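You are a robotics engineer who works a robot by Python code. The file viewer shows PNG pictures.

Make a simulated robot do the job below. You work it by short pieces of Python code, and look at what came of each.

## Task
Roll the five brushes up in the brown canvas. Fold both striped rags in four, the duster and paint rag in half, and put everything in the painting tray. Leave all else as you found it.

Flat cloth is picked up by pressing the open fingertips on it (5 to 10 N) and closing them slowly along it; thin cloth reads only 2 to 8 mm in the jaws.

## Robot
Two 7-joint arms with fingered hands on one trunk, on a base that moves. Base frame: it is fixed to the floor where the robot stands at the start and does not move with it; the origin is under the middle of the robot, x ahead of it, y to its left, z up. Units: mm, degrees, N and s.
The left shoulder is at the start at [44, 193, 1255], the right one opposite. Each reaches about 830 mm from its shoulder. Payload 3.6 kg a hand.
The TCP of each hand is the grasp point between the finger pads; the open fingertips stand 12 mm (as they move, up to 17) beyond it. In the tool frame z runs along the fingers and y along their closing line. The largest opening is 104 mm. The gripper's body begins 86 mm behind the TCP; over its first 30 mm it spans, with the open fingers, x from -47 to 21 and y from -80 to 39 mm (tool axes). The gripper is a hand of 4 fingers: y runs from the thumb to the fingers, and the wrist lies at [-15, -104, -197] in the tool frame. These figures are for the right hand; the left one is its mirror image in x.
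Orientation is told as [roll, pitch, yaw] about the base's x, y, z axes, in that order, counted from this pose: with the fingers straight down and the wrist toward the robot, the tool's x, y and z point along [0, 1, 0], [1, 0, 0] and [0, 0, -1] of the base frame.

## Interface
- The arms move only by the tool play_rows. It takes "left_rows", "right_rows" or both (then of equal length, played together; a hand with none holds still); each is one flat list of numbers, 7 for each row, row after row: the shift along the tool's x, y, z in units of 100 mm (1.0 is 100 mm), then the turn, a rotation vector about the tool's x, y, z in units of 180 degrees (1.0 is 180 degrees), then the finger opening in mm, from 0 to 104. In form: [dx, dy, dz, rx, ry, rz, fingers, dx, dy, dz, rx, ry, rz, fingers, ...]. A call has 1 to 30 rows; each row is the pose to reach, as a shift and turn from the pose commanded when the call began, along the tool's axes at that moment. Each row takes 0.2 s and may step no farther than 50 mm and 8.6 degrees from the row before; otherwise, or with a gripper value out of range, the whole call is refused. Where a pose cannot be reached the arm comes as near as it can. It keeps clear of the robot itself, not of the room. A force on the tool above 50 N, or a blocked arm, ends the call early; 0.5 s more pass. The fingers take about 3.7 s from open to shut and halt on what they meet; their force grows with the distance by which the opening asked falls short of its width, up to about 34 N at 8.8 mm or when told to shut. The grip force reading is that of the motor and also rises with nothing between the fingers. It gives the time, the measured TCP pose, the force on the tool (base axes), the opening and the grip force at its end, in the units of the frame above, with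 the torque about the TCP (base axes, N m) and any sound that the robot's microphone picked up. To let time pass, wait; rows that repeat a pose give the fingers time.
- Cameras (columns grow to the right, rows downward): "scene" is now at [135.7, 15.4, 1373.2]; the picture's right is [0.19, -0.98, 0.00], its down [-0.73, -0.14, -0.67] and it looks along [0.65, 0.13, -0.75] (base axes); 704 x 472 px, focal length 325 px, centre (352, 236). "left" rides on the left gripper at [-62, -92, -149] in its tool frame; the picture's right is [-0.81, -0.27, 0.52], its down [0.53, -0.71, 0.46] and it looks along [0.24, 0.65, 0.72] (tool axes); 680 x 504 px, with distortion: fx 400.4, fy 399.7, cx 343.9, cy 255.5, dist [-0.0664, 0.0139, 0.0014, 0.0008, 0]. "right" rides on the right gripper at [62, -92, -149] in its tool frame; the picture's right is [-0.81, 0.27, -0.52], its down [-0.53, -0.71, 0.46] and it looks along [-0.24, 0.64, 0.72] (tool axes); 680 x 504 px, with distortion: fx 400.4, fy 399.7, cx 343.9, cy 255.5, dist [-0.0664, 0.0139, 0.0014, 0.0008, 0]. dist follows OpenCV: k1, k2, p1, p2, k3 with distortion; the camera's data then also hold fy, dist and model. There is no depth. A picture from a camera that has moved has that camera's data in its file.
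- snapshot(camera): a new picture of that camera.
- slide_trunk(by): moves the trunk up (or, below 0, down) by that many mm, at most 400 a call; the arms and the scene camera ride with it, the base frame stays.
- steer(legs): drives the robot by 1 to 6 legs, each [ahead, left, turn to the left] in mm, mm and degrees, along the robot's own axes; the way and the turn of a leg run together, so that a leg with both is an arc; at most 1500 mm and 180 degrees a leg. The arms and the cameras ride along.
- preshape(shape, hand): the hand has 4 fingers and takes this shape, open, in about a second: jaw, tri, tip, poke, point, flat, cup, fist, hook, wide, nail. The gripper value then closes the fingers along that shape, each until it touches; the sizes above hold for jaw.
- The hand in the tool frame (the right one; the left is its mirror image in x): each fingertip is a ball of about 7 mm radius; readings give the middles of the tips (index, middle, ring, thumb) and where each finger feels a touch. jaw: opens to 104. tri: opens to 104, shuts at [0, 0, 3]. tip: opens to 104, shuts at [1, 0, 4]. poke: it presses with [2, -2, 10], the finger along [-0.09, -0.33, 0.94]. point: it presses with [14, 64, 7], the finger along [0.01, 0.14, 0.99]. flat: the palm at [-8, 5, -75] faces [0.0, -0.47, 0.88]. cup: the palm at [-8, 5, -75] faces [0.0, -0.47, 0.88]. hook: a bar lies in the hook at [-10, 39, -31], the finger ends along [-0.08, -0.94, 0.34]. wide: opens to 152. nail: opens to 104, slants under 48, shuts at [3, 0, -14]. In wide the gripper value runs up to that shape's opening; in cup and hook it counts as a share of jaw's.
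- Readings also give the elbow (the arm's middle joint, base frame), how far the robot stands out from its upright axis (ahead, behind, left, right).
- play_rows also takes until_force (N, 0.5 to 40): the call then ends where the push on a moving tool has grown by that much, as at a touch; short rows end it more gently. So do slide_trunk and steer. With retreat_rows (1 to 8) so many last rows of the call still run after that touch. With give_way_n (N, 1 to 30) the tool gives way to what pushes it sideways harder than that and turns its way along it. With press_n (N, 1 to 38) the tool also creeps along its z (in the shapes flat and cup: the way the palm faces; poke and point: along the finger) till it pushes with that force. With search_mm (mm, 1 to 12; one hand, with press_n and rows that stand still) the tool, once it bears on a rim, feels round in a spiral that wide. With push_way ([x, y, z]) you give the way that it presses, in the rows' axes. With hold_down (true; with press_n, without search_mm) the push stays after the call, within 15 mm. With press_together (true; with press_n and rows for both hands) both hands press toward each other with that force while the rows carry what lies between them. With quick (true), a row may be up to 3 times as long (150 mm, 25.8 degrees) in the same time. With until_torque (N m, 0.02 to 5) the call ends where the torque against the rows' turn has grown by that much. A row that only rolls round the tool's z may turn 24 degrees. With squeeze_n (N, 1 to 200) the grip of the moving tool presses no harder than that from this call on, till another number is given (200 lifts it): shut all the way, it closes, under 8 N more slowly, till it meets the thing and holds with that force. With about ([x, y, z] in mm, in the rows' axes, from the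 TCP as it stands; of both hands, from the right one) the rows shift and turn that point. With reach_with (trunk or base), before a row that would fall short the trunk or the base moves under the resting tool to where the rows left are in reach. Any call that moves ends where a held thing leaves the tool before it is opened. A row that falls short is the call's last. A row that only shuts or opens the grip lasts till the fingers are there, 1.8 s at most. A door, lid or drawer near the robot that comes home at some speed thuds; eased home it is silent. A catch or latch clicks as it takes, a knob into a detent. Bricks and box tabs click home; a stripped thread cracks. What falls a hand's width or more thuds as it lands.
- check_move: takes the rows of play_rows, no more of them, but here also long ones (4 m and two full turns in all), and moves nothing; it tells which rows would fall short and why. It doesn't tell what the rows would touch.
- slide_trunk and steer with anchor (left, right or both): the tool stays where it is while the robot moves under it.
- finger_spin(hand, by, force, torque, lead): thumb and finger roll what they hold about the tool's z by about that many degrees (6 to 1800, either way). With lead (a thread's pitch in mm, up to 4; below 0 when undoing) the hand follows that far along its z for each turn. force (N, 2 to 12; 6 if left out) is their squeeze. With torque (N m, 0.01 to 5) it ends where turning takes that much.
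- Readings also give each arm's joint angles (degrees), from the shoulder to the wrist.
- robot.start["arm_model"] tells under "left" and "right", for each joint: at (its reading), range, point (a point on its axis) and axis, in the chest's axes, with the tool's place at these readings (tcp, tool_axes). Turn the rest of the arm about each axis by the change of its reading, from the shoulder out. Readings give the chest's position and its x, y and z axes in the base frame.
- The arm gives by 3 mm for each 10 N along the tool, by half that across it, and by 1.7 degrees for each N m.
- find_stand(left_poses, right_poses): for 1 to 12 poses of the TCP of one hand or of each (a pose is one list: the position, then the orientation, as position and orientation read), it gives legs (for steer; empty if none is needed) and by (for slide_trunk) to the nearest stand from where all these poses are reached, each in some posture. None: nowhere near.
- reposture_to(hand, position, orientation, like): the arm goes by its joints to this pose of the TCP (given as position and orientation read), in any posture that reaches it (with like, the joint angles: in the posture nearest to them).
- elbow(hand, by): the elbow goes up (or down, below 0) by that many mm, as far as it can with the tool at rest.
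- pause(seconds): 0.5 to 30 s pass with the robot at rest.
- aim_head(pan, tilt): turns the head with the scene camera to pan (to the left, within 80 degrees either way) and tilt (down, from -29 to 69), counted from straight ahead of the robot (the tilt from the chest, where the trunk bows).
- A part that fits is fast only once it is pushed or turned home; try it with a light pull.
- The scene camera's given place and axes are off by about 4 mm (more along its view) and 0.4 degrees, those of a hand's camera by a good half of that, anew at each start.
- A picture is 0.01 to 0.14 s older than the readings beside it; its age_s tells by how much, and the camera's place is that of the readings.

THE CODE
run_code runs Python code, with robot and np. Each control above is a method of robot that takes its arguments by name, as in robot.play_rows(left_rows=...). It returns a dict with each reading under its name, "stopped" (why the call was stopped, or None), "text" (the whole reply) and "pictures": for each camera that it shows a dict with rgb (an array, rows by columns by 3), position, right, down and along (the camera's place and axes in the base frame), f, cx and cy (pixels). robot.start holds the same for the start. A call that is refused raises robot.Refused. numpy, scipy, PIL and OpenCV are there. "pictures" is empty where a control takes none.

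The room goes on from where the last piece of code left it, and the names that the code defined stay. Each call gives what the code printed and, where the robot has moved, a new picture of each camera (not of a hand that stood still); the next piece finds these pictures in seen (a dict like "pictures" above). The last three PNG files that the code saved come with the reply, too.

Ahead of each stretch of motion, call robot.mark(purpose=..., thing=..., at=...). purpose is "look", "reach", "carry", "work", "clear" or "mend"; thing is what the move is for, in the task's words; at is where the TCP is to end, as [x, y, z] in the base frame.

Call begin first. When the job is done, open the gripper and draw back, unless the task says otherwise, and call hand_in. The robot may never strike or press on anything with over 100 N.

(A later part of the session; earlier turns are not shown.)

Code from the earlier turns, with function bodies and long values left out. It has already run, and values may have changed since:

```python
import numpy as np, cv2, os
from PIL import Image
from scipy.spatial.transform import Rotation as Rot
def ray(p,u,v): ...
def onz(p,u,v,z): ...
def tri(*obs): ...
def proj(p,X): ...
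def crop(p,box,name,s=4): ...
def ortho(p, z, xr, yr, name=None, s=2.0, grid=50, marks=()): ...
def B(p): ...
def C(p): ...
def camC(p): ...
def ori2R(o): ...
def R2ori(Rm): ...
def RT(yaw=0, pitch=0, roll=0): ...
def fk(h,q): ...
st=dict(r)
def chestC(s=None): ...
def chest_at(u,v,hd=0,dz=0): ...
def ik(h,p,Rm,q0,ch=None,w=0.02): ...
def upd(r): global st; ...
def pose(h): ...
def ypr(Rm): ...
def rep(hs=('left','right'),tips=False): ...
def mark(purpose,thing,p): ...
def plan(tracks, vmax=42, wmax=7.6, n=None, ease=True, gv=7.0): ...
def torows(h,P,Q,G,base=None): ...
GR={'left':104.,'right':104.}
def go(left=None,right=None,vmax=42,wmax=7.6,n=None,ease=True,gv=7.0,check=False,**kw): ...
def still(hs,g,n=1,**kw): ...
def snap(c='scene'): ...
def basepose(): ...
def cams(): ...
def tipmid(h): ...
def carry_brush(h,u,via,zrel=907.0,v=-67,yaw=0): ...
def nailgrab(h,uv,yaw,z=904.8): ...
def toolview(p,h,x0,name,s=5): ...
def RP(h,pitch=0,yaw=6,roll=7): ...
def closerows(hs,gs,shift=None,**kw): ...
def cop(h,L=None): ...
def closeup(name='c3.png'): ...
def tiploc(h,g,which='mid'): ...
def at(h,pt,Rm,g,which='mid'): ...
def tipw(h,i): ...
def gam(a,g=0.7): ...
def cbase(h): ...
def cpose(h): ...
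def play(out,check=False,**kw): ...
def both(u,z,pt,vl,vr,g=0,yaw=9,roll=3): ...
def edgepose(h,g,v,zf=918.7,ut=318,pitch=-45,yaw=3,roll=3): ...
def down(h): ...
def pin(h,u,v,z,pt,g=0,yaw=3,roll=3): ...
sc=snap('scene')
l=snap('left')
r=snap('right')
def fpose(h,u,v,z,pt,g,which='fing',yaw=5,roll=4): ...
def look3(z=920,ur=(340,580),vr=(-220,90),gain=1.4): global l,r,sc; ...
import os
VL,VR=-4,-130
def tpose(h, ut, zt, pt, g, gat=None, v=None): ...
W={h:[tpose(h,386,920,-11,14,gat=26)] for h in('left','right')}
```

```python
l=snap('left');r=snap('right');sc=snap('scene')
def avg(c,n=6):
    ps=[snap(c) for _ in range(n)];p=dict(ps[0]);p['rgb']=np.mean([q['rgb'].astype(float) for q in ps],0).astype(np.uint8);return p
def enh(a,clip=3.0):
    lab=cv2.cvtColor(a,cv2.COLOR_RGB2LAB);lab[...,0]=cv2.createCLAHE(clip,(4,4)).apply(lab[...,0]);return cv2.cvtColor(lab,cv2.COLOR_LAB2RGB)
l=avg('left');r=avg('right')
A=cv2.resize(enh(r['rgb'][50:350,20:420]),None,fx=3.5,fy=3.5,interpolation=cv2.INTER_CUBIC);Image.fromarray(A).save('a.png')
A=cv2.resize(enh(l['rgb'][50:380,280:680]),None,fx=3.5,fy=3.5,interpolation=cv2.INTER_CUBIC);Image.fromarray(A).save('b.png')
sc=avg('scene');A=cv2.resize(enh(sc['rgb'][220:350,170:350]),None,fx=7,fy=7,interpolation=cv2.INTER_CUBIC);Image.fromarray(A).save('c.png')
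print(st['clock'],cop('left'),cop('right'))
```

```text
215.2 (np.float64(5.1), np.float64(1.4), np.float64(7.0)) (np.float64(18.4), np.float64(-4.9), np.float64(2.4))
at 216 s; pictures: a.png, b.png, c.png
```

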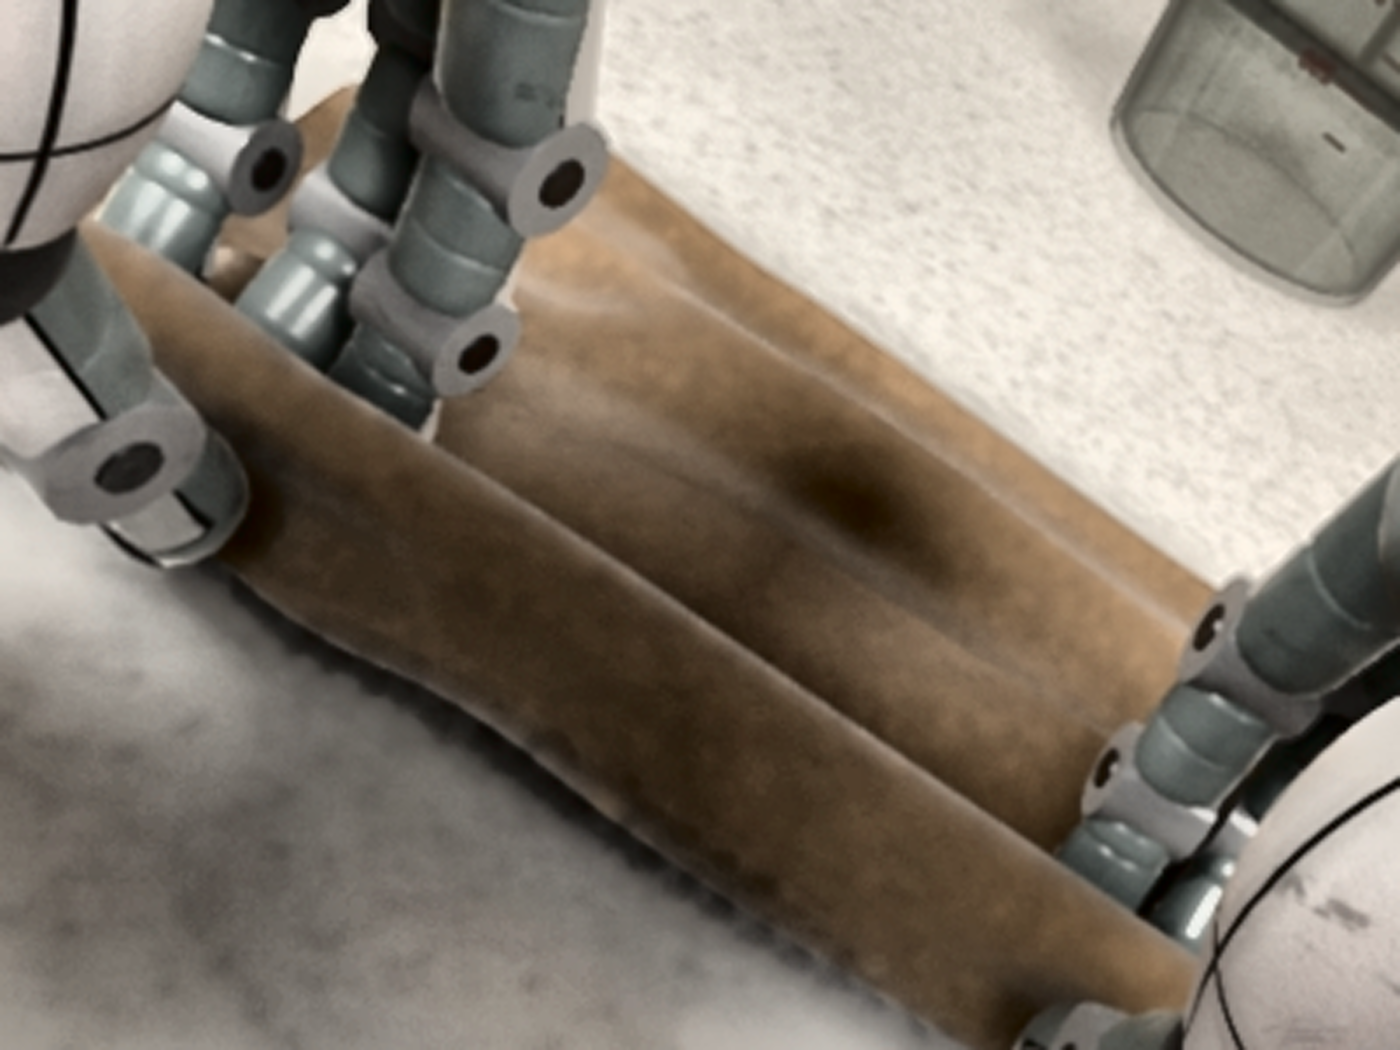

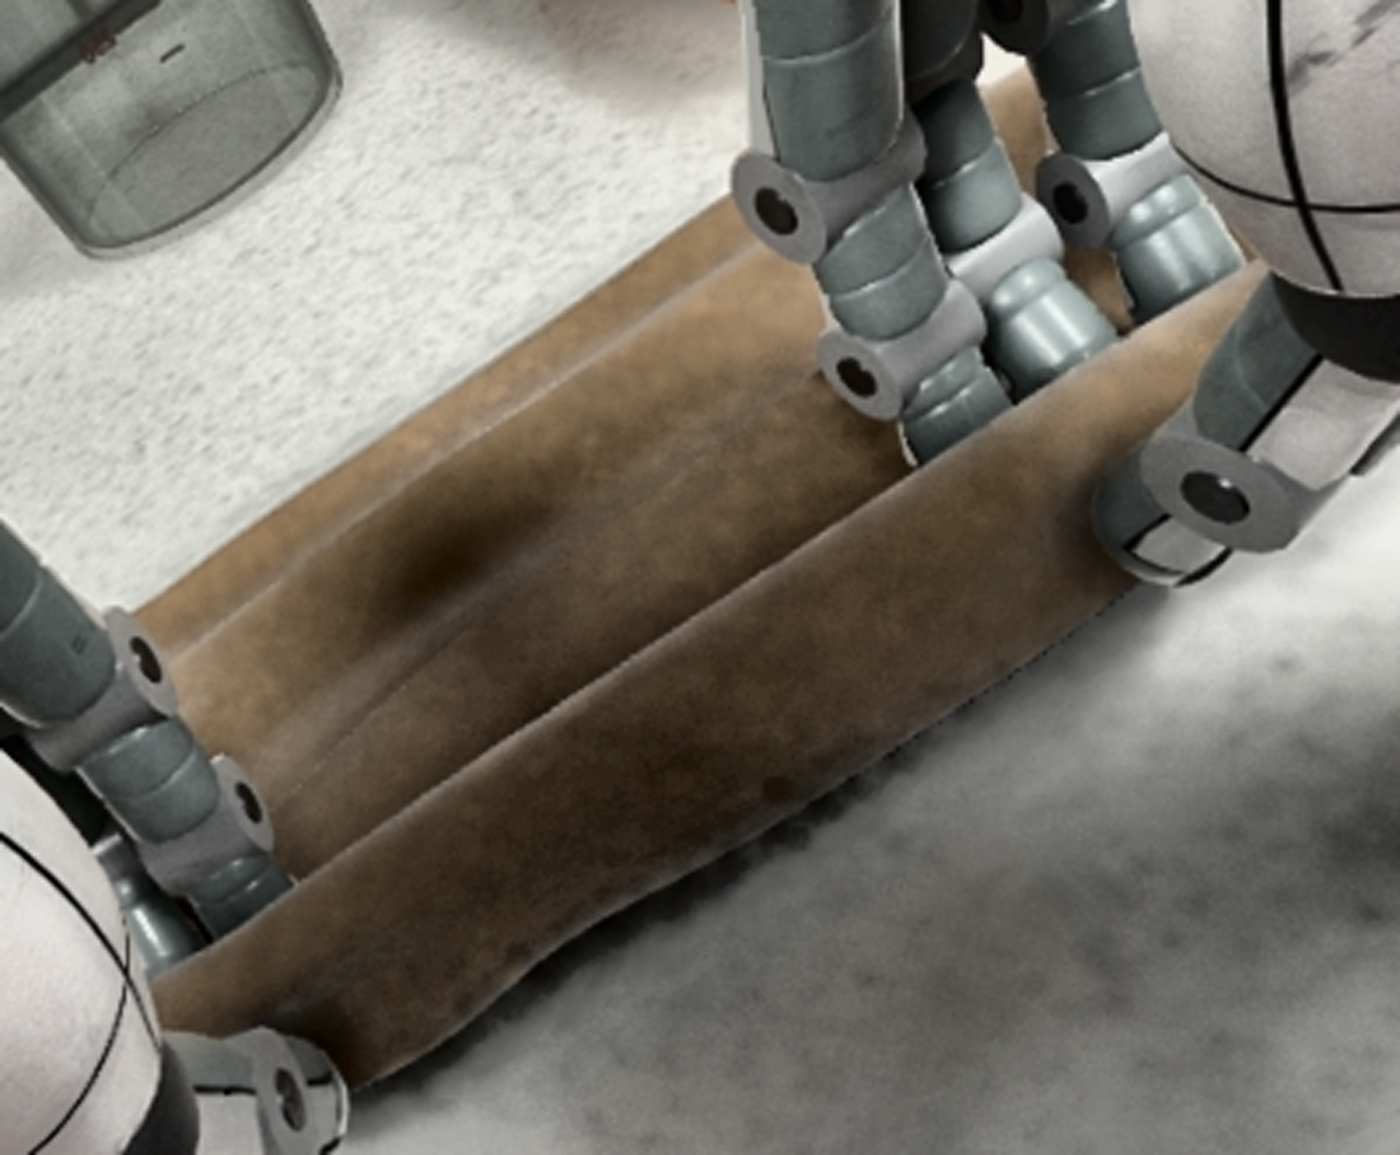

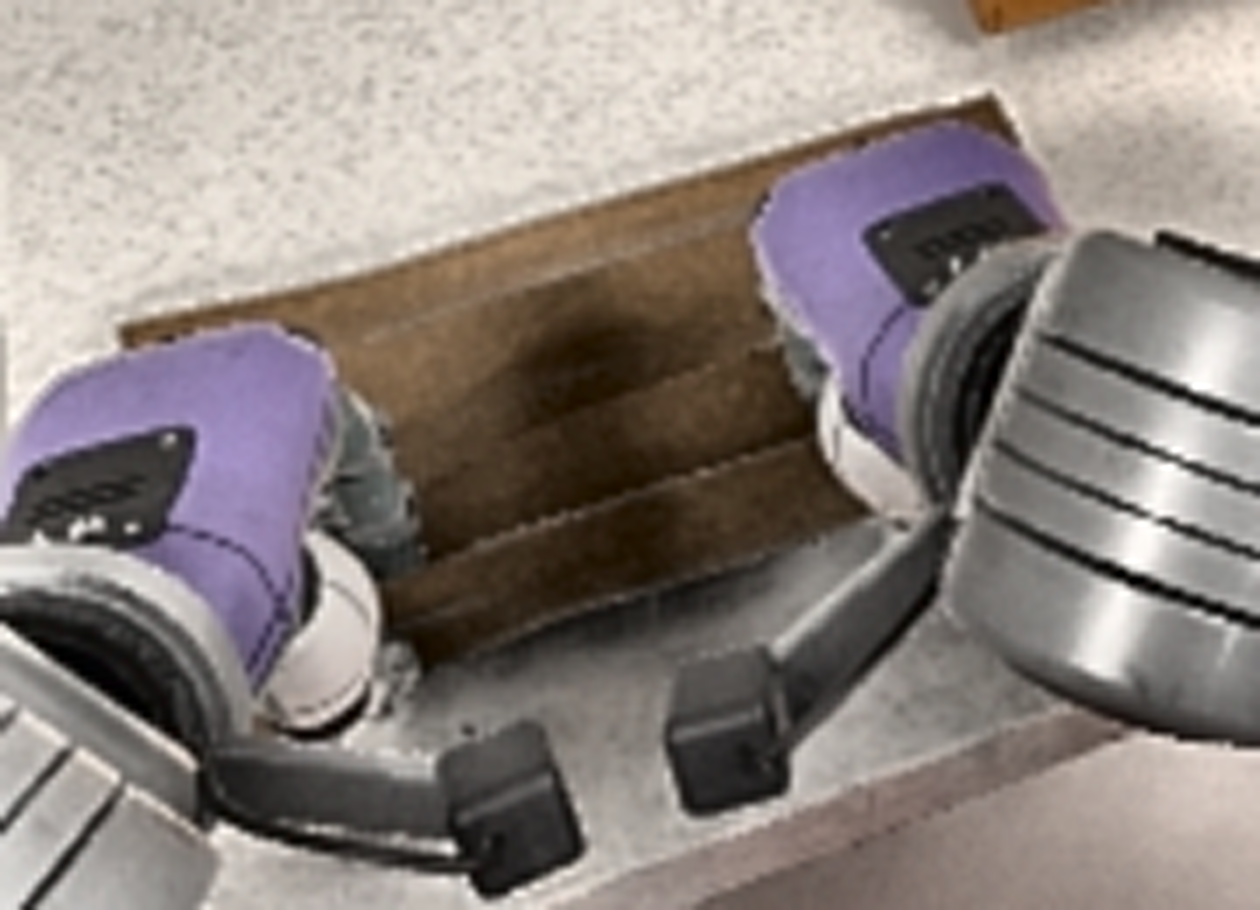

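```python
for h in('left','right'): GR[h]=16
W={h:[tpose(h,393,926,-9,24),tpose(h,391,930,2,40),tpose(h,390,936,10,50)] for h in('left','right')}
for h in W: print([(w[0]+w[1]@tiploc(h,w[2],'fing')).round(1) for w in W[h]])
mark('mend','brush roll',W['left'][-1][0])
go(**W,vmax=8,gv=4.5,wmax=4,ease=False)
rep(tips=True)
look3(918)
```

```text
[array([431.3,  -3.4, 930.7]), array([445.4,  -4.1, 926.7]), array([453.2,  -4.6, 923.5])]
[array([ 431.3, -130.6,  930.7]), array([ 445.4, -129.9,  926.7]), array([ 453.2, -129.4,  923.5])]
t 217.7 stopped: None
  left [422.9  -3.3 934.3] ypr [-5.3 10.2 -4.9] w 47.9 gf 0.1 F [-0.5 -0.3  0.3] q [36, 27, -43, 111, 25, -88, 45] elb [ 167.  237. 1065.]
    tips [[-5.7, 31.6, 3.5], [11.3, 32.0, 4.0], [27.7, 32.2, 0.2], [-0.6, -33.8, 3.1]] -> [[452.8, -12.1, 925.8], [454.4, 4.7, 923.8], [456.6, 21.2, 926.1], [389.2, -1.1, 937.3]] {}
  right [ 422.5 -129.5  933.1] ypr [ 5.2 10.2  4.5] w 51.4 gf 0.1 F [-0.  -0.1  0.1] q [35, 21, -41, 110, 20, -91, 43] elb [ 168. -363. 1051.]
    tips [[5.8, 35.0, 4.5], [-11.1, 34.7, 4.7], [-28.2, 31.6, 0.5], [0.2, -32.8, 3.1]] -> [[455.6, -120.3, 922.9], [456.5, -137.1, 921.5], [455.6, -154.7, 924.8], [389.8, -132.0, 935.9]] {}
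  extra {"left joints allow a turn about the tool's z of": [200.0, -40.0], "right joints allow a turn about the tool's z of": [40.0, -200.0]}
at 218 s; pictures: scene, right, left, l3.png
```

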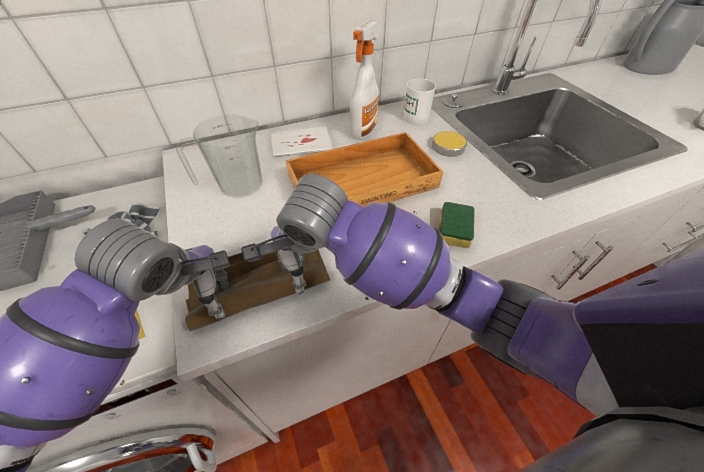

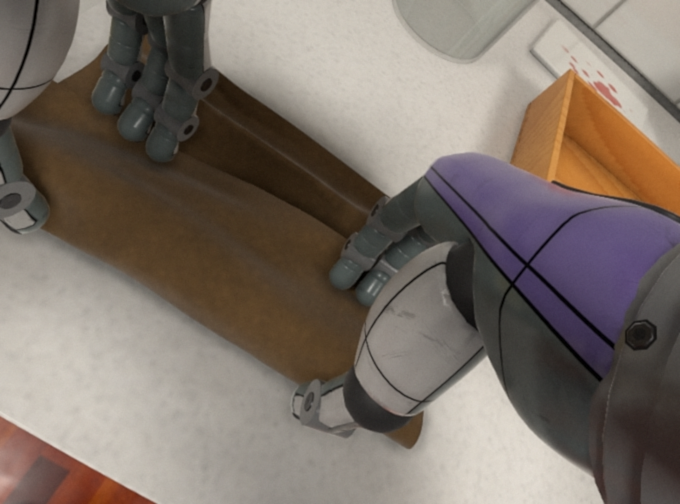

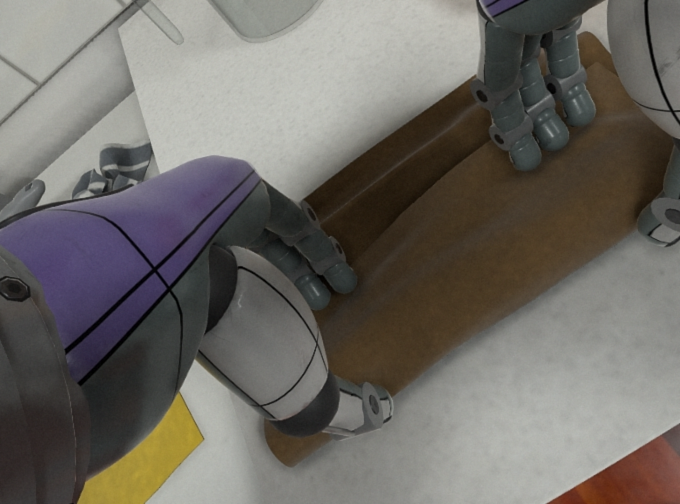

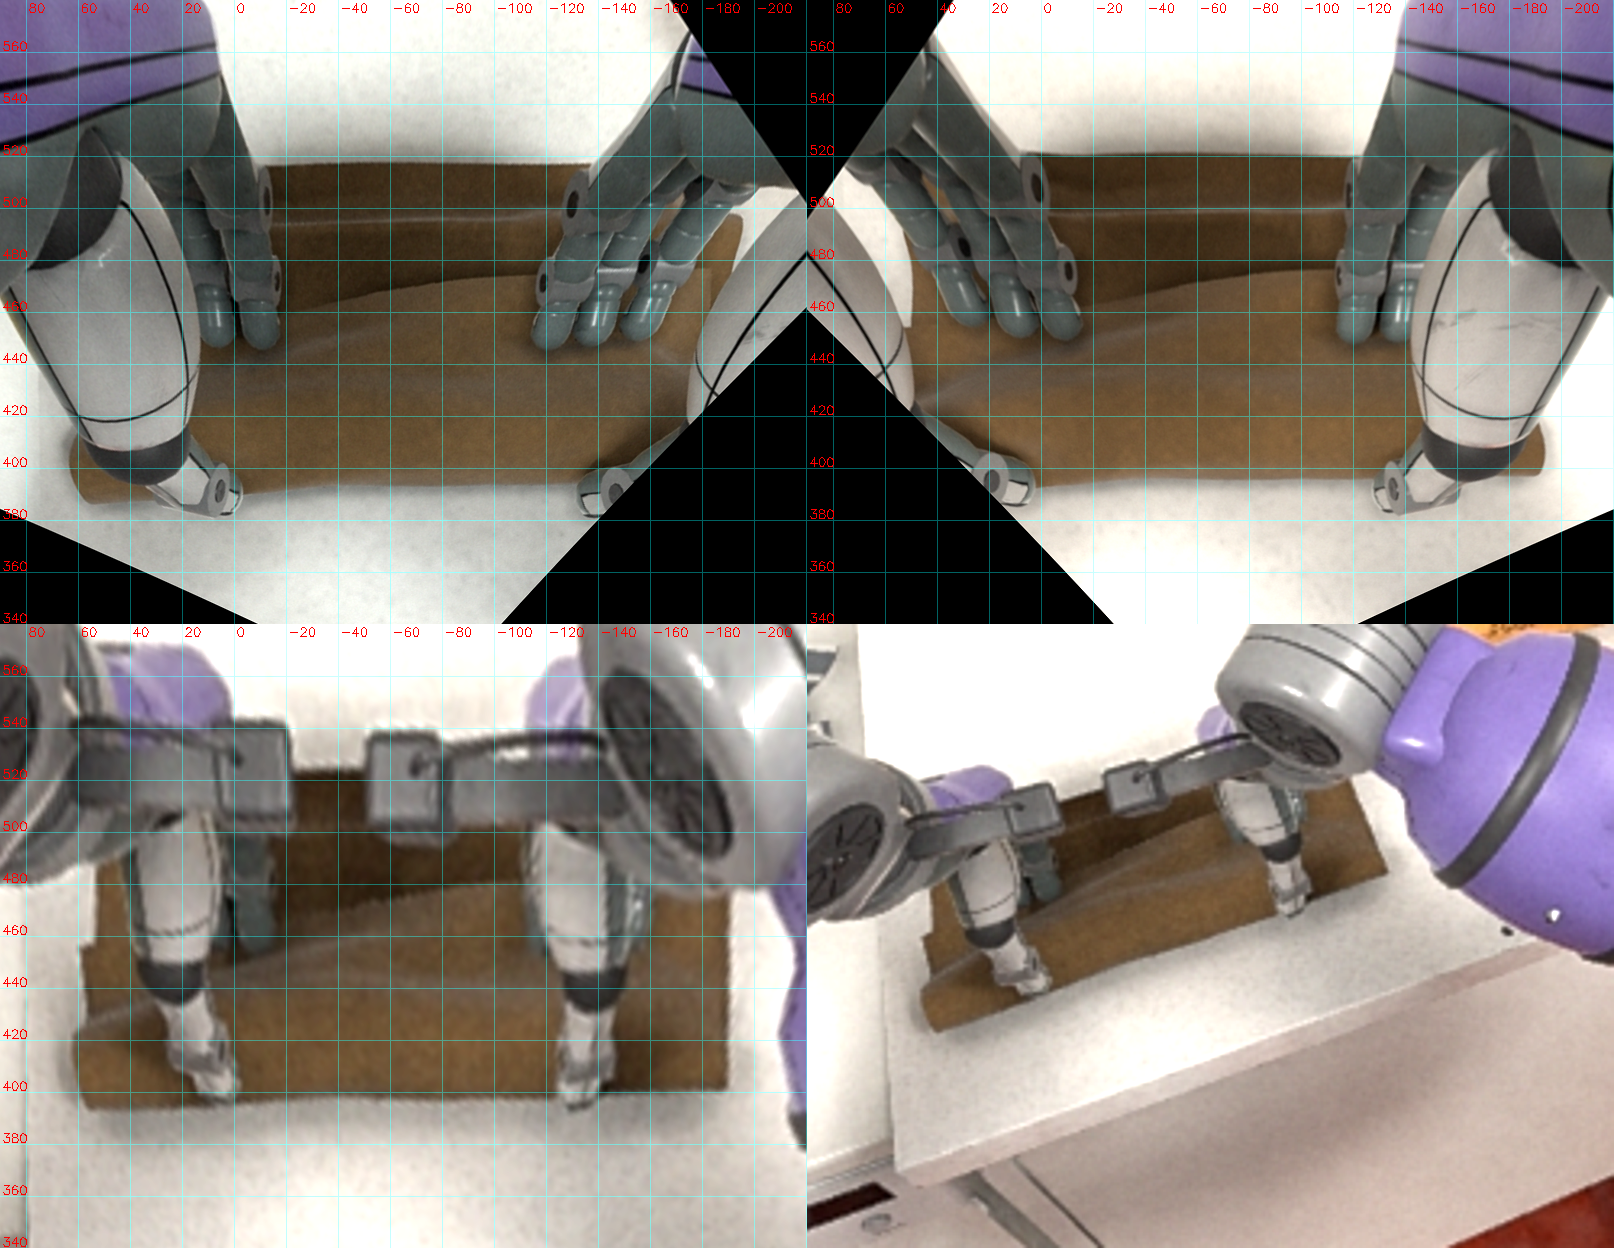

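```python
from scipy import ndimage as ndi
def avgf(c,n=10):
    ps=[snap(c) for _ in range(n)];p=dict(ps[0]);p['rgb']=np.mean([q['rgb'].astype(np.float32) for q in ps],0).astype(np.float32);return p
def hp(p,z,ur,vr,s=2,du=0,dv=0):
    a=ortho(p,z,(ur[0]+du,ur[1]+du),(vr[0]+dv,vr[1]+dv),s=s);g=np.log(a.mean(2)+3)
    return ndi.gaussian_filter(g,0.8)-ndi.gaussian_filter(g,4)
def ncc(a,b,sg):
    f=lambda x:ndi.gaussian_filter(x,sg);return f(a*b)/np.sqrt(f(a*a)*f(b*b)+1e-12)
def calib(l,r,z,ur,vr):
    a=hp(l,z,ur,vr);best=[]
    for du in np.arange(-6,6.1,.5):
        for dv in np.arange(-6,6.1,.5):
            b=hp(r,z,ur,vr,du=du,dv=dv);best.append((float((a*b).sum()/np.sqrt((a*a).sum()*(b*b).sum())),du,dv))
    return max(best)
lf=avgf('left');rf=avgf('right');print(lf['position'],rf['position'])
print(calib(lf,rf,910,(350,385),(-90,-30)),calib(lf,rf,910,(530,570),(-90,-30)))
```

```text
[ 353.69027929  -46.22160033 1101.8       ] [ 354.35743701  -85.90289189 1100.6       ]
(0.9095172882080078, np.float64(2.5), np.float64(1.0)) (0.9292288422584534, np.float64(4.0), np.float64(-0.5))
at 218 s; pictures: none, as the robot has not moved
```

```python
def calib2(l,r,z,ur,vr):
    a=hp(l,z,ur,vr);c=calib(l,r,z,ur,vr);best=[]
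    for du in c[1]+np.arange(-.5,.51,.1):
        for dv in c[2]+np.arange(-.5,.51,.1):
            b=hp(r,z,ur,vr,du=du,dv=dv);best.append((float((a*b).sum()/np.sqrt((a*a).sum()*(b*b).sum())),du,dv))
    return max(best)
# fit a small rotation/shift of the right camera from counter patches
from scipy.optimize import least_squares
def refine(l,r,patches,z=910):
    obs=[]
    for (u,v) in patches:
        c=calib2(l,r,z,(u-14,u+14),(v-18,v+18))
        if c[0]>0.6: obs.append(((u,v,z),proj(r,np.array([[u+c[1],v+c[2],z]]))[0]))
    def mk(x):
        q=dict(r);Rm=Rot.from_rotvec(x[:3]/200).as_matrix()
        for k in('right','down','along'): q[k]=Rm@np.array(r[k])
        q['position']=np.array(r['position'])+x[3:];return q
    P=np.array([o[0] for o in obs],float);U=np.array([o[1] for o in obs])
    s=least_squares(lambda x:np.r_[(proj(mk(x),P)-U).ravel(),0.05*x],np.zeros(6))
    print(len(obs),'patches',s.x.round(2),np.abs(s.fun[:-6]).max().round(2));return mk(s.x)
rf2=refine(lf,rf,[(365,-30),(365,-65),(365,-100),(545,-35),(545,-65),(545,-100),(590,-65)])
def depth(l,r,ur,vr,zs,sg=7):
    S=np.array([ncc(hp(l,z,ur,vr),hp(r,z,ur,vr),sg) for z in zs]);return S
zs=np.arange(904,950,1.0);ur=(370,540);vr=(-125,-10)
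S_=depth(lf,rf2,ur,vr,zs)
import matplotlib;matplotlib.use('Agg')
```

```text
code82:6: RuntimeWarning: invalid value encountered in log
  a=ortho(p,z,(ur[0]+du,ur[1]+du),(vr[0]+dv,vr[1]+dv),s=s);g=np.log(a.mean(2)+3)
Traceback (most recent call last):
  File "code83", line 22, in <module>
    rf2=refine(lf,rf,[(365,-30),(365,-65),(365,-100),(545,-35),(545,-65),(545,-100),(590,-65)])
  File "code83", line 13, in refine
    c=calib2(l,r,z,(u-14,u+14),(v-18,v+18))
  File "code83", line 6, in calib2
    b=hp(r,z,ur,vr,du=du,dv=dv);best.append((float((a*b).sum()/np.sqrt((a*a).sum()*(b*b).sum())),du,dv))
                                                    ~^~
ValueError: operands could not be broadcast together with shapes (56,72) (56,73)
at 218 s; pictures: none, as the robot has not moved
```

```python
def hp(p,z,ur,vr,s=2,du=0,dv=0):
    xs=ur[1]+du-np.arange(int((ur[1]-ur[0])*s))/s;ys=vr[1]+dv-np.arange(int((vr[1]-vr[0])*s))/s
    Y,X=np.meshgrid(ys,xs);uv=proj(p,np.stack([X.ravel(),Y.ravel(),np.full(X.size,z)],1)).astype(np.float32)
    if 'lg' not in p: p['lg']=np.log(np.asarray(p['rgb'],np.float32).mean(2)+3)
    g=cv2.remap(p['lg'],uv[:,0].reshape(X.shape),uv[:,1].reshape(X.shape),cv2.INTER_CUBIC,borderMode=cv2.BORDER_REPLICATE)
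    return ndi.gaussian_filter(g,0.8)-ndi.gaussian_filter(g,4)
rf2=refine(lf,rf,[(365,-30),(365,-65),(365,-100),(545,-35),(545,-65),(545,-100),(590,-65)])
def showdepth(S_,zs,ur,vr,name='d.png',s=2):
    Z=zs[S_.argmax(0)];Q=S_.max(0)
    im=cv2.applyColorMap(np.clip((Z-908)/34*255,0,255).astype(np.uint8),cv2.COLORMAP_TURBO)[...,::-1].copy();im[Q<0.45]=0
    im=cv2.resize(im,None,fx=2.5,fy=2.5,interpolation=cv2.INTER_NEAREST)
    for u in range(int(np.ceil(ur[0]/20))*20,ur[1],20): cv2.putText(im,str(u),(2,int((ur[1]-u)*s*2.5)),0,.5,(255,255,255),1)
    for v in range(int(np.ceil(vr[0]/20))*20,vr[1],20): cv2.putText(im,str(v),(int((vr[1]-v)*s*2.5),14),0,.5,(255,255,255),1)
    Image.fromarray(im).save(name);return Z,Q
zs=np.arange(904,950,1.0);ur=(370,540);vr=(-125,-10)
S_=depth(lf,rf2,ur,vr,zs,sg=(4,12));Z,Q=showdepth(S_,zs,ur,vr)
for v in(-30,-50,-70,-90,-105):
    j=int((vr[1]-v)*2);print(v,[(u,int(Z[int((ur[1]-u)*2),j])) for u in range(395,520,5) if Q[int((ur[1]-u)*2),j]>0.4])
```

```text
7 patches [-0.38  0.86  1.75 -1.33 -0.75 -0.71] 0.19
Traceback (most recent call last):
  File "code84", line 17, in <module>
    S_=depth(lf,rf2,ur,vr,zs,sg=(4,12));Z,Q=showdepth(S_,zs,ur,vr)
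       ^^^^^
NameError: name 'depth' is not defined
at 218 s; pictures: none, as the robot has not moved
```

```python
def depth(l,r,ur,vr,zs,sg=7):
    return np.array([ncc(hp(l,z,ur,vr),hp(r,z,ur,vr),sg) for z in zs])
S_=depth(lf,rf2,ur,vr,zs,sg=(4,12));Z,Q=showdepth(S_,zs,ur,vr)
for v in(-30,-50,-70,-90,-105):
    j=int((vr[1]-v)*2);print(v,[(u,int(Z[int((ur[1]-u)*2),j])) for u in range(395,520,5) if Q[int((ur[1]-u)*2),j]>0.4])
```

```text
-30 [(395, 925), (400, 928), (405, 932), (410, 934), (415, 934), (420, 933), (425, 933), (430, 928), (435, 925), (440, 925), (445, 922), (450, 919), (455, 924), (460, 918), (465, 911), (470, 907), (475, 941), (480, 936), (485, 930), (490, 923), (495, 917), (500, 912), (505, 937), (510, 931), (515, 918)]
-50 [(395, 926), (400, 929), (405, 932), (410, 934), (415, 934), (420, 933), (425, 932), (430, 928), (435, 926), (440, 924), (445, 925), (450, 922), (455, 920), (460, 918), (465, 915), (470, 915), (475, 913), (480, 938), (485, 931), (490, 925), (495, 919), (500, 914), (505, 938), (510, 931), (515, 925)]
-70 [(395, 910), (400, 926), (405, 931), (410, 933), (415, 933), (420, 932), (425, 930), (430, 927), (435, 924), (440, 923), (445, 923), (450, 923), (455, 932), (460, 924), (465, 918), (470, 920), (475, 917), (480, 939), (485, 932), (490, 926), (495, 920), (500, 915), (505, 936), (510, 930), (515, 923)]
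-90 [(395, 921), (400, 904), (405, 930), (410, 931), (415, 932), (420, 931), (425, 929), (430, 924), (435, 922), (440, 921), (445, 921), (450, 922), (455, 922), (460, 930), (465, 922), (470, 922), (475, 919), (480, 939), (485, 932), (490, 925), (495, 920), (500, 915), (505, 936), (510, 930), (515, 917)]
-105 [(395, 922), (400, 924), (405, 929), (410, 931), (415, 932), (420, 930), (425, 927), (430, 923), (435, 922), (440, 920), (445, 920), (450, 920), (455, 931), (460, 937), (465, 936), (470, 922), (475, 916), (480, 910), (485, 931), (490, 924), (495, 918), (500, 912), (505, 934), (510, 928), (515, 922)]
at 218 s; pictures: d.png
```

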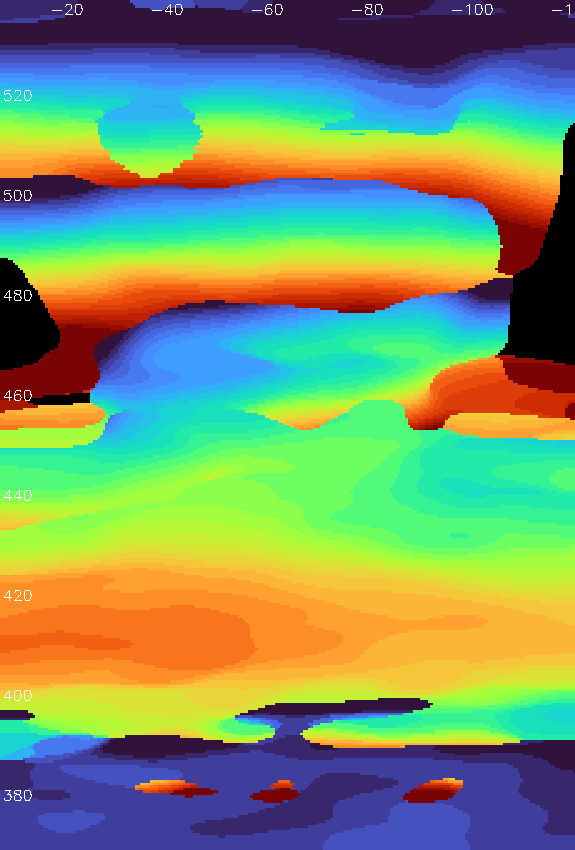

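```python
def tf(h,T,F,g=None,v=None):
    # pose from thumb centre T=(u,z) and finger centres F=(u,z); g overrides the commanded opening
    d=np.array(F,float)-np.array(T,float);L=np.linalg.norm(d);gg=L-14.5
    pt=-np.degrees(np.arctan2(d[1],d[0]))-np.degrees(1.35/L)
    return tpose(h,T[0],T[1],pt,max(gg,0) if g is None else g,gat=gg,v=v)
W={h:[tf(h,(386,936),(449,933)),tf(h,(384,928),(439,933)),tf(h,(385,920),(438,922.5))] for h in('left','right')}
for h in W: print([(w[0]+w[1]@tiploc(h,w[2],'fing')).round(1) for w in W[h]],[round(w[2]) for w in W[h]])
mark('reach','brush roll',W['left'][-1][0])
go(**W,vmax=8,gv=4.5,wmax=5,ease=False)
rep(tips=True)
W={h:[tf(h,(392,920),(431,922),g=20)] for h in('left','right')}
go(**W,gv=4.5,ease=False,squeeze_n=4)
still(['left','right'],20,2)
rep(tips=True)
closeup()
```

```text
[array([449. ,  -4.5, 933. ]), array([439. ,  -4.2, 933. ]), array([438. ,  -4.1, 922.5])] [49, 41, 39]
[array([ 449. , -129.5,  933. ]), array([ 439. , -129.8,  933. ]), array([ 438. , -129.9,  922.5])] [49, 41, 39]
t 219.6 stopped: None
  left [412.3  -4.7 929.6] ypr [-4.9 -4.9 -3.9] w 38.5 gf 0.0 F [0.8 0.1 8.6] q [28, 31, -47, 120, 7, -77, 52] elb [ 125.  259. 1053.]
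    tips [[-6.3, 26.1, 3.6], [10.9, 26.5, 3.7], [28.1, 24.3, -0.3], [-0.7, -24.8, 3.2]] -> [[437.9, -13.4, 928.7], [439.9, 3.6, 927.4], [439.0, 21.2, 930.1], [387.9, -3.5, 924.3]] {'left_touch': [[-9.2, 27.2, 12.3], None, None, None]}
  right [ 411.8 -129.6  928.1] ypr [ 4.6 -4.5  3.9] w 38.1 gf 0.0 F [-0.2 -0.7  7.1] q [26, 26, -45, 119, 4, -80, 49] elb [ 123. -387. 1038.]
    tips [[6.4, 25.0, 3.4], [-10.5, 25.3, 3.4], [-27.6, 24.5, -0.6], [-0.1, -24.8, 3.4]] -> [[436.3, -121.0, 927.1], [438.1, -137.8, 926.0], [438.4, -155.2, 928.7], [387.4, -131.5, 922.8]] {'right_touch': [[10.4, 25.8, 11.9], None, None, None]}
  extra {"left joints allow a turn about the tool's z of": [230.0, -50.0], "right joints allow a turn about the tool's z of": [50.0, -240.0]}
t 222.3 stopped: None
  left [411.3  -3.5 928.5] ypr [-5.  -4.8 -3.5] w 21.7 gf 4.7 F [ 0.8 -0.2  7.7] q [28, 31, -47, 120, 7, -78, 51] elb [ 124.  260. 1053.]
    tips [[-5.7, 18.3, 3.4], [10.8, 16.9, 2.5], [26.6, 13.3, -0.2], [-0.1, -13.1, 1.3]] -> [[429.2, -11.0, 927.0], [429.3, 5.6, 926.8], [426.9, 21.8, 928.2], [398.4, -2.6, 926.1]] {'left_touch': [[-8.8, 18.1, 10.8], None, None, None]}
  right [ 410.6 -130.5  926.9] ypr [ 5.2 -4.4  3.5] w 21.3 gf 4.1 F [ 0.4 -0.3  3.3] q [26, 26, -45, 119, 4, -80, 48] elb [ 123. -389. 1038.]
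    tips [[5.8, 15.8, 3.0], [-10.8, 18.3, 3.4], [-27.6, 13.1, 0.3], [0.6, -13.9, 2.1]] -> [[425.9, -123.1, 925.5], [430.0, -139.3, 924.3], [426.2, -156.7, 925.9], [396.8, -131.0, 923.8]] {'right_touch': [[6.1, 14.0, 8.8], [-8.4, 14.9, 10.5], None, None]}
  extra {'left_mean force': [0.23, -0.35, 7.19], 'right_mean force': [0.5, -0.2, 2.34], "left joints allow a turn about the tool's z of": [240.0, -50.0], "right joints allow a turn about the tool's z of": [50.0, -240.0]}
at 223 s; pictures: scene, right, left, c3.png
```

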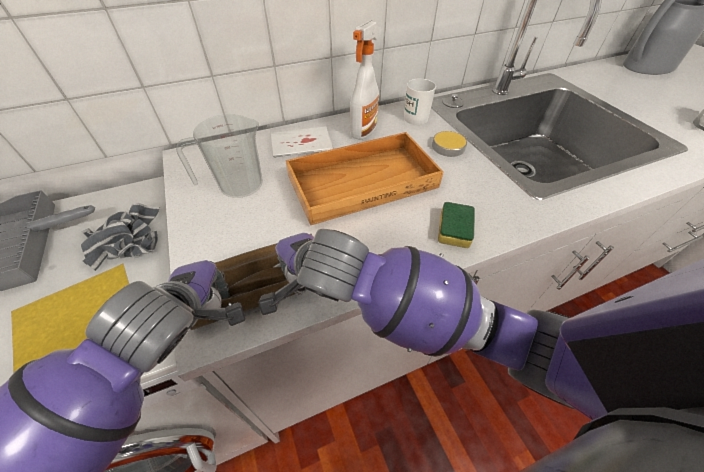

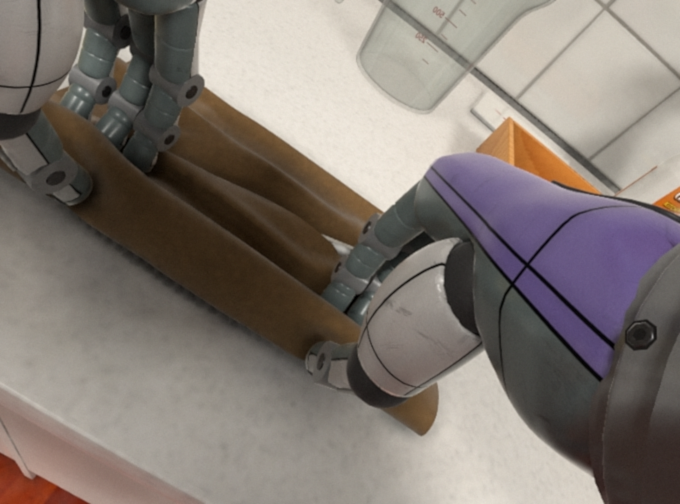

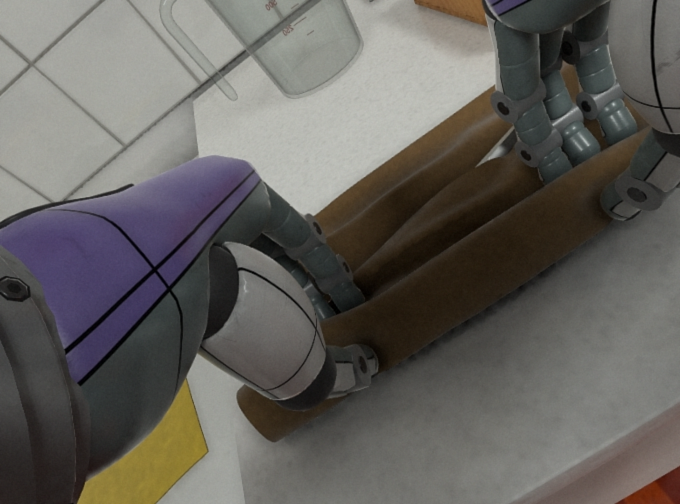

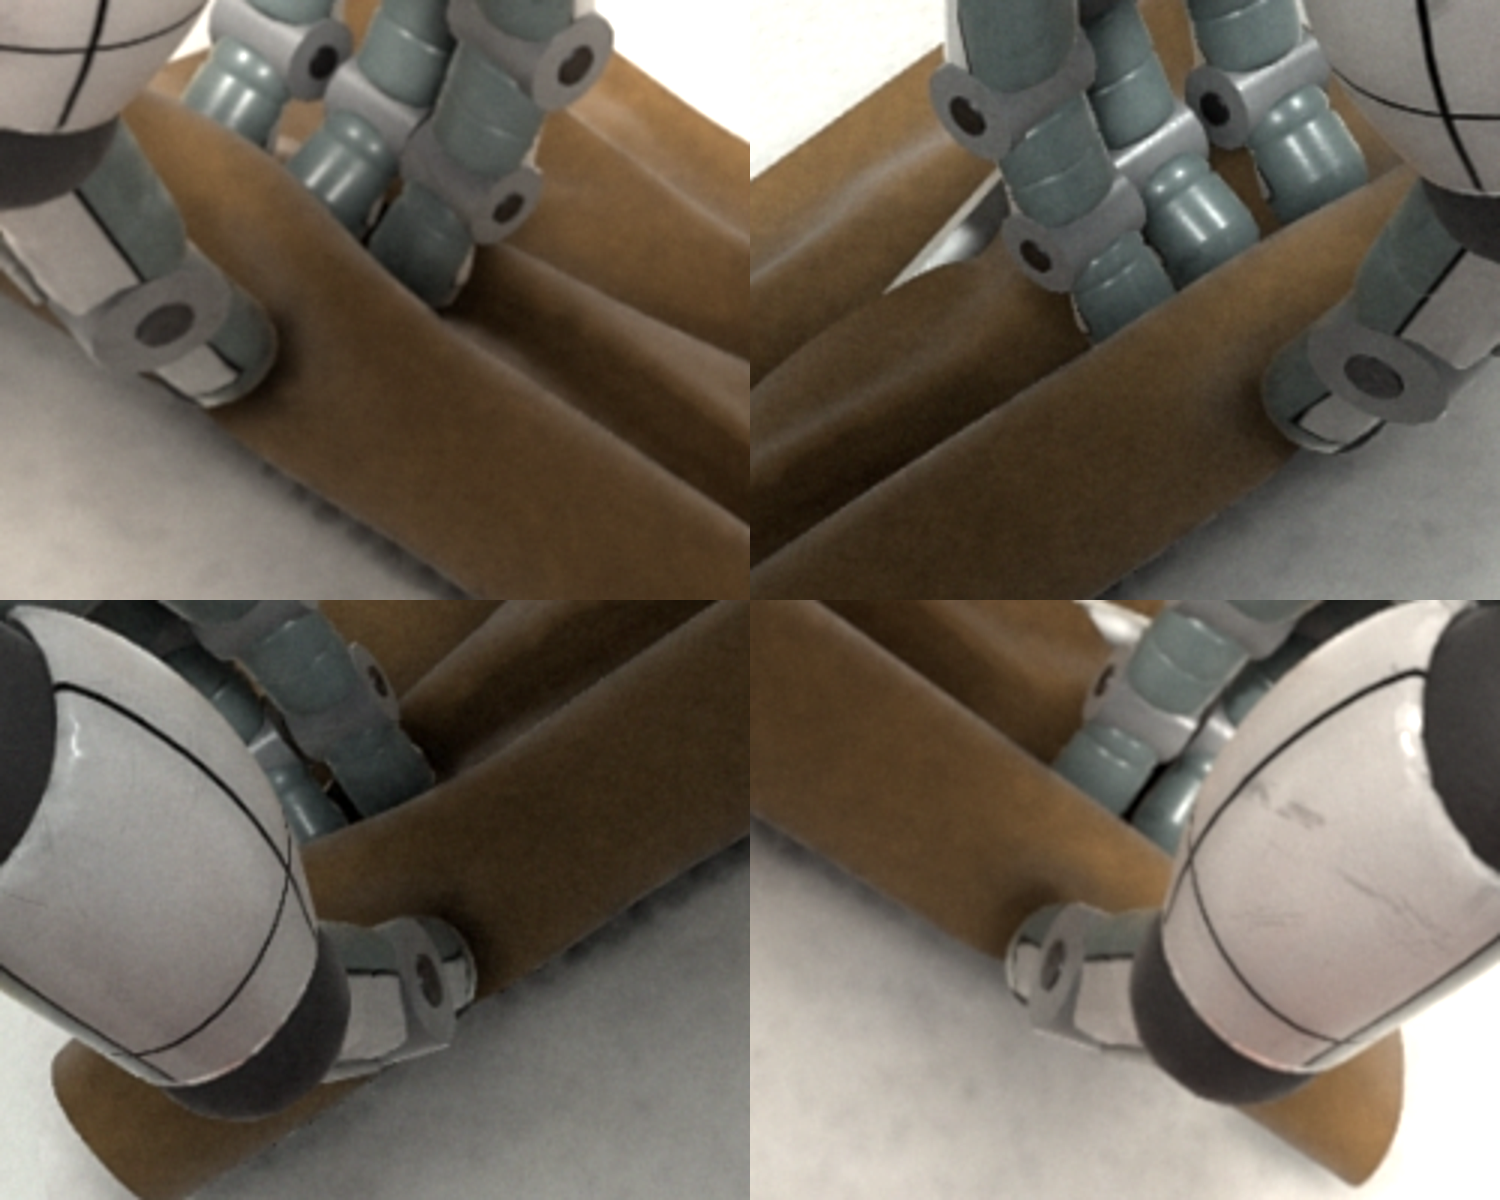

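```python
for h in('left','right'): GR[h]=21
VL,VR=-4,-130
W={h:[tf(h,(393,927),(434,930)),tf(h,(388,936),(440,940)),tf(h,(395,956),(450,956))] for h in('left','right')}
W['left'].append(tf('left',(468,948),(525,940),v=12));W['right'].append(tf('right',(468,948),(525,940),v=-140))
mark('reach','brown canvas',W['left'][-1][0])
go(**W,vmax=20,gv=5,wmax=6)
rep(tips=True)
look3(915)
```

```text
t 225.4 stopped: None
  left [496.1  12.6 948. ] ypr [-5.1  7.5 -4.3] w 42.0 gf 0.1 F [-0.3 -0.2  0.3] q [44, 24, -41, 98, 27, -83, 38] elb [ 203.  226. 1084.]
    tips [[-5.9, 28.6, 4.0], [10.9, 28.0, 4.4], [28.5, 29.1, -0.8], [0.5, -29.7, 3.2]] -> [[523.3, 3.9, 940.8], [524.0, 20.7, 939.2], [527.2, 38.4, 942.9], [466.4, 15.5, 948.7]] {}
  right [ 496.9 -140.   948. ] ypr [5.1 6.6 4.7] w 41.6 gf 0.0 F [-0.1 -0.1  0.3] q [43, 19, -39, 97, 22, -84, 37] elb [ 203. -353. 1071.]
    tips [[6.9, 27.7, 4.1], [-11.8, 29.0, 4.5], [-28.2, 28.5, 0.5], [-1.2, -29.4, 3.0]] -> [[523.2, -130.4, 941.3], [525.9, -148.8, 939.3], [527.2, -165.5, 941.9], [467.5, -143.6, 948.3]] {}
  extra {"left joints allow a turn about the tool's z of": [110.0, -60.0], "right joints allow a turn about the tool's z of": [70.0, -110.0]}
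at 225 s; pictures: scene, right, left, l3.png
```

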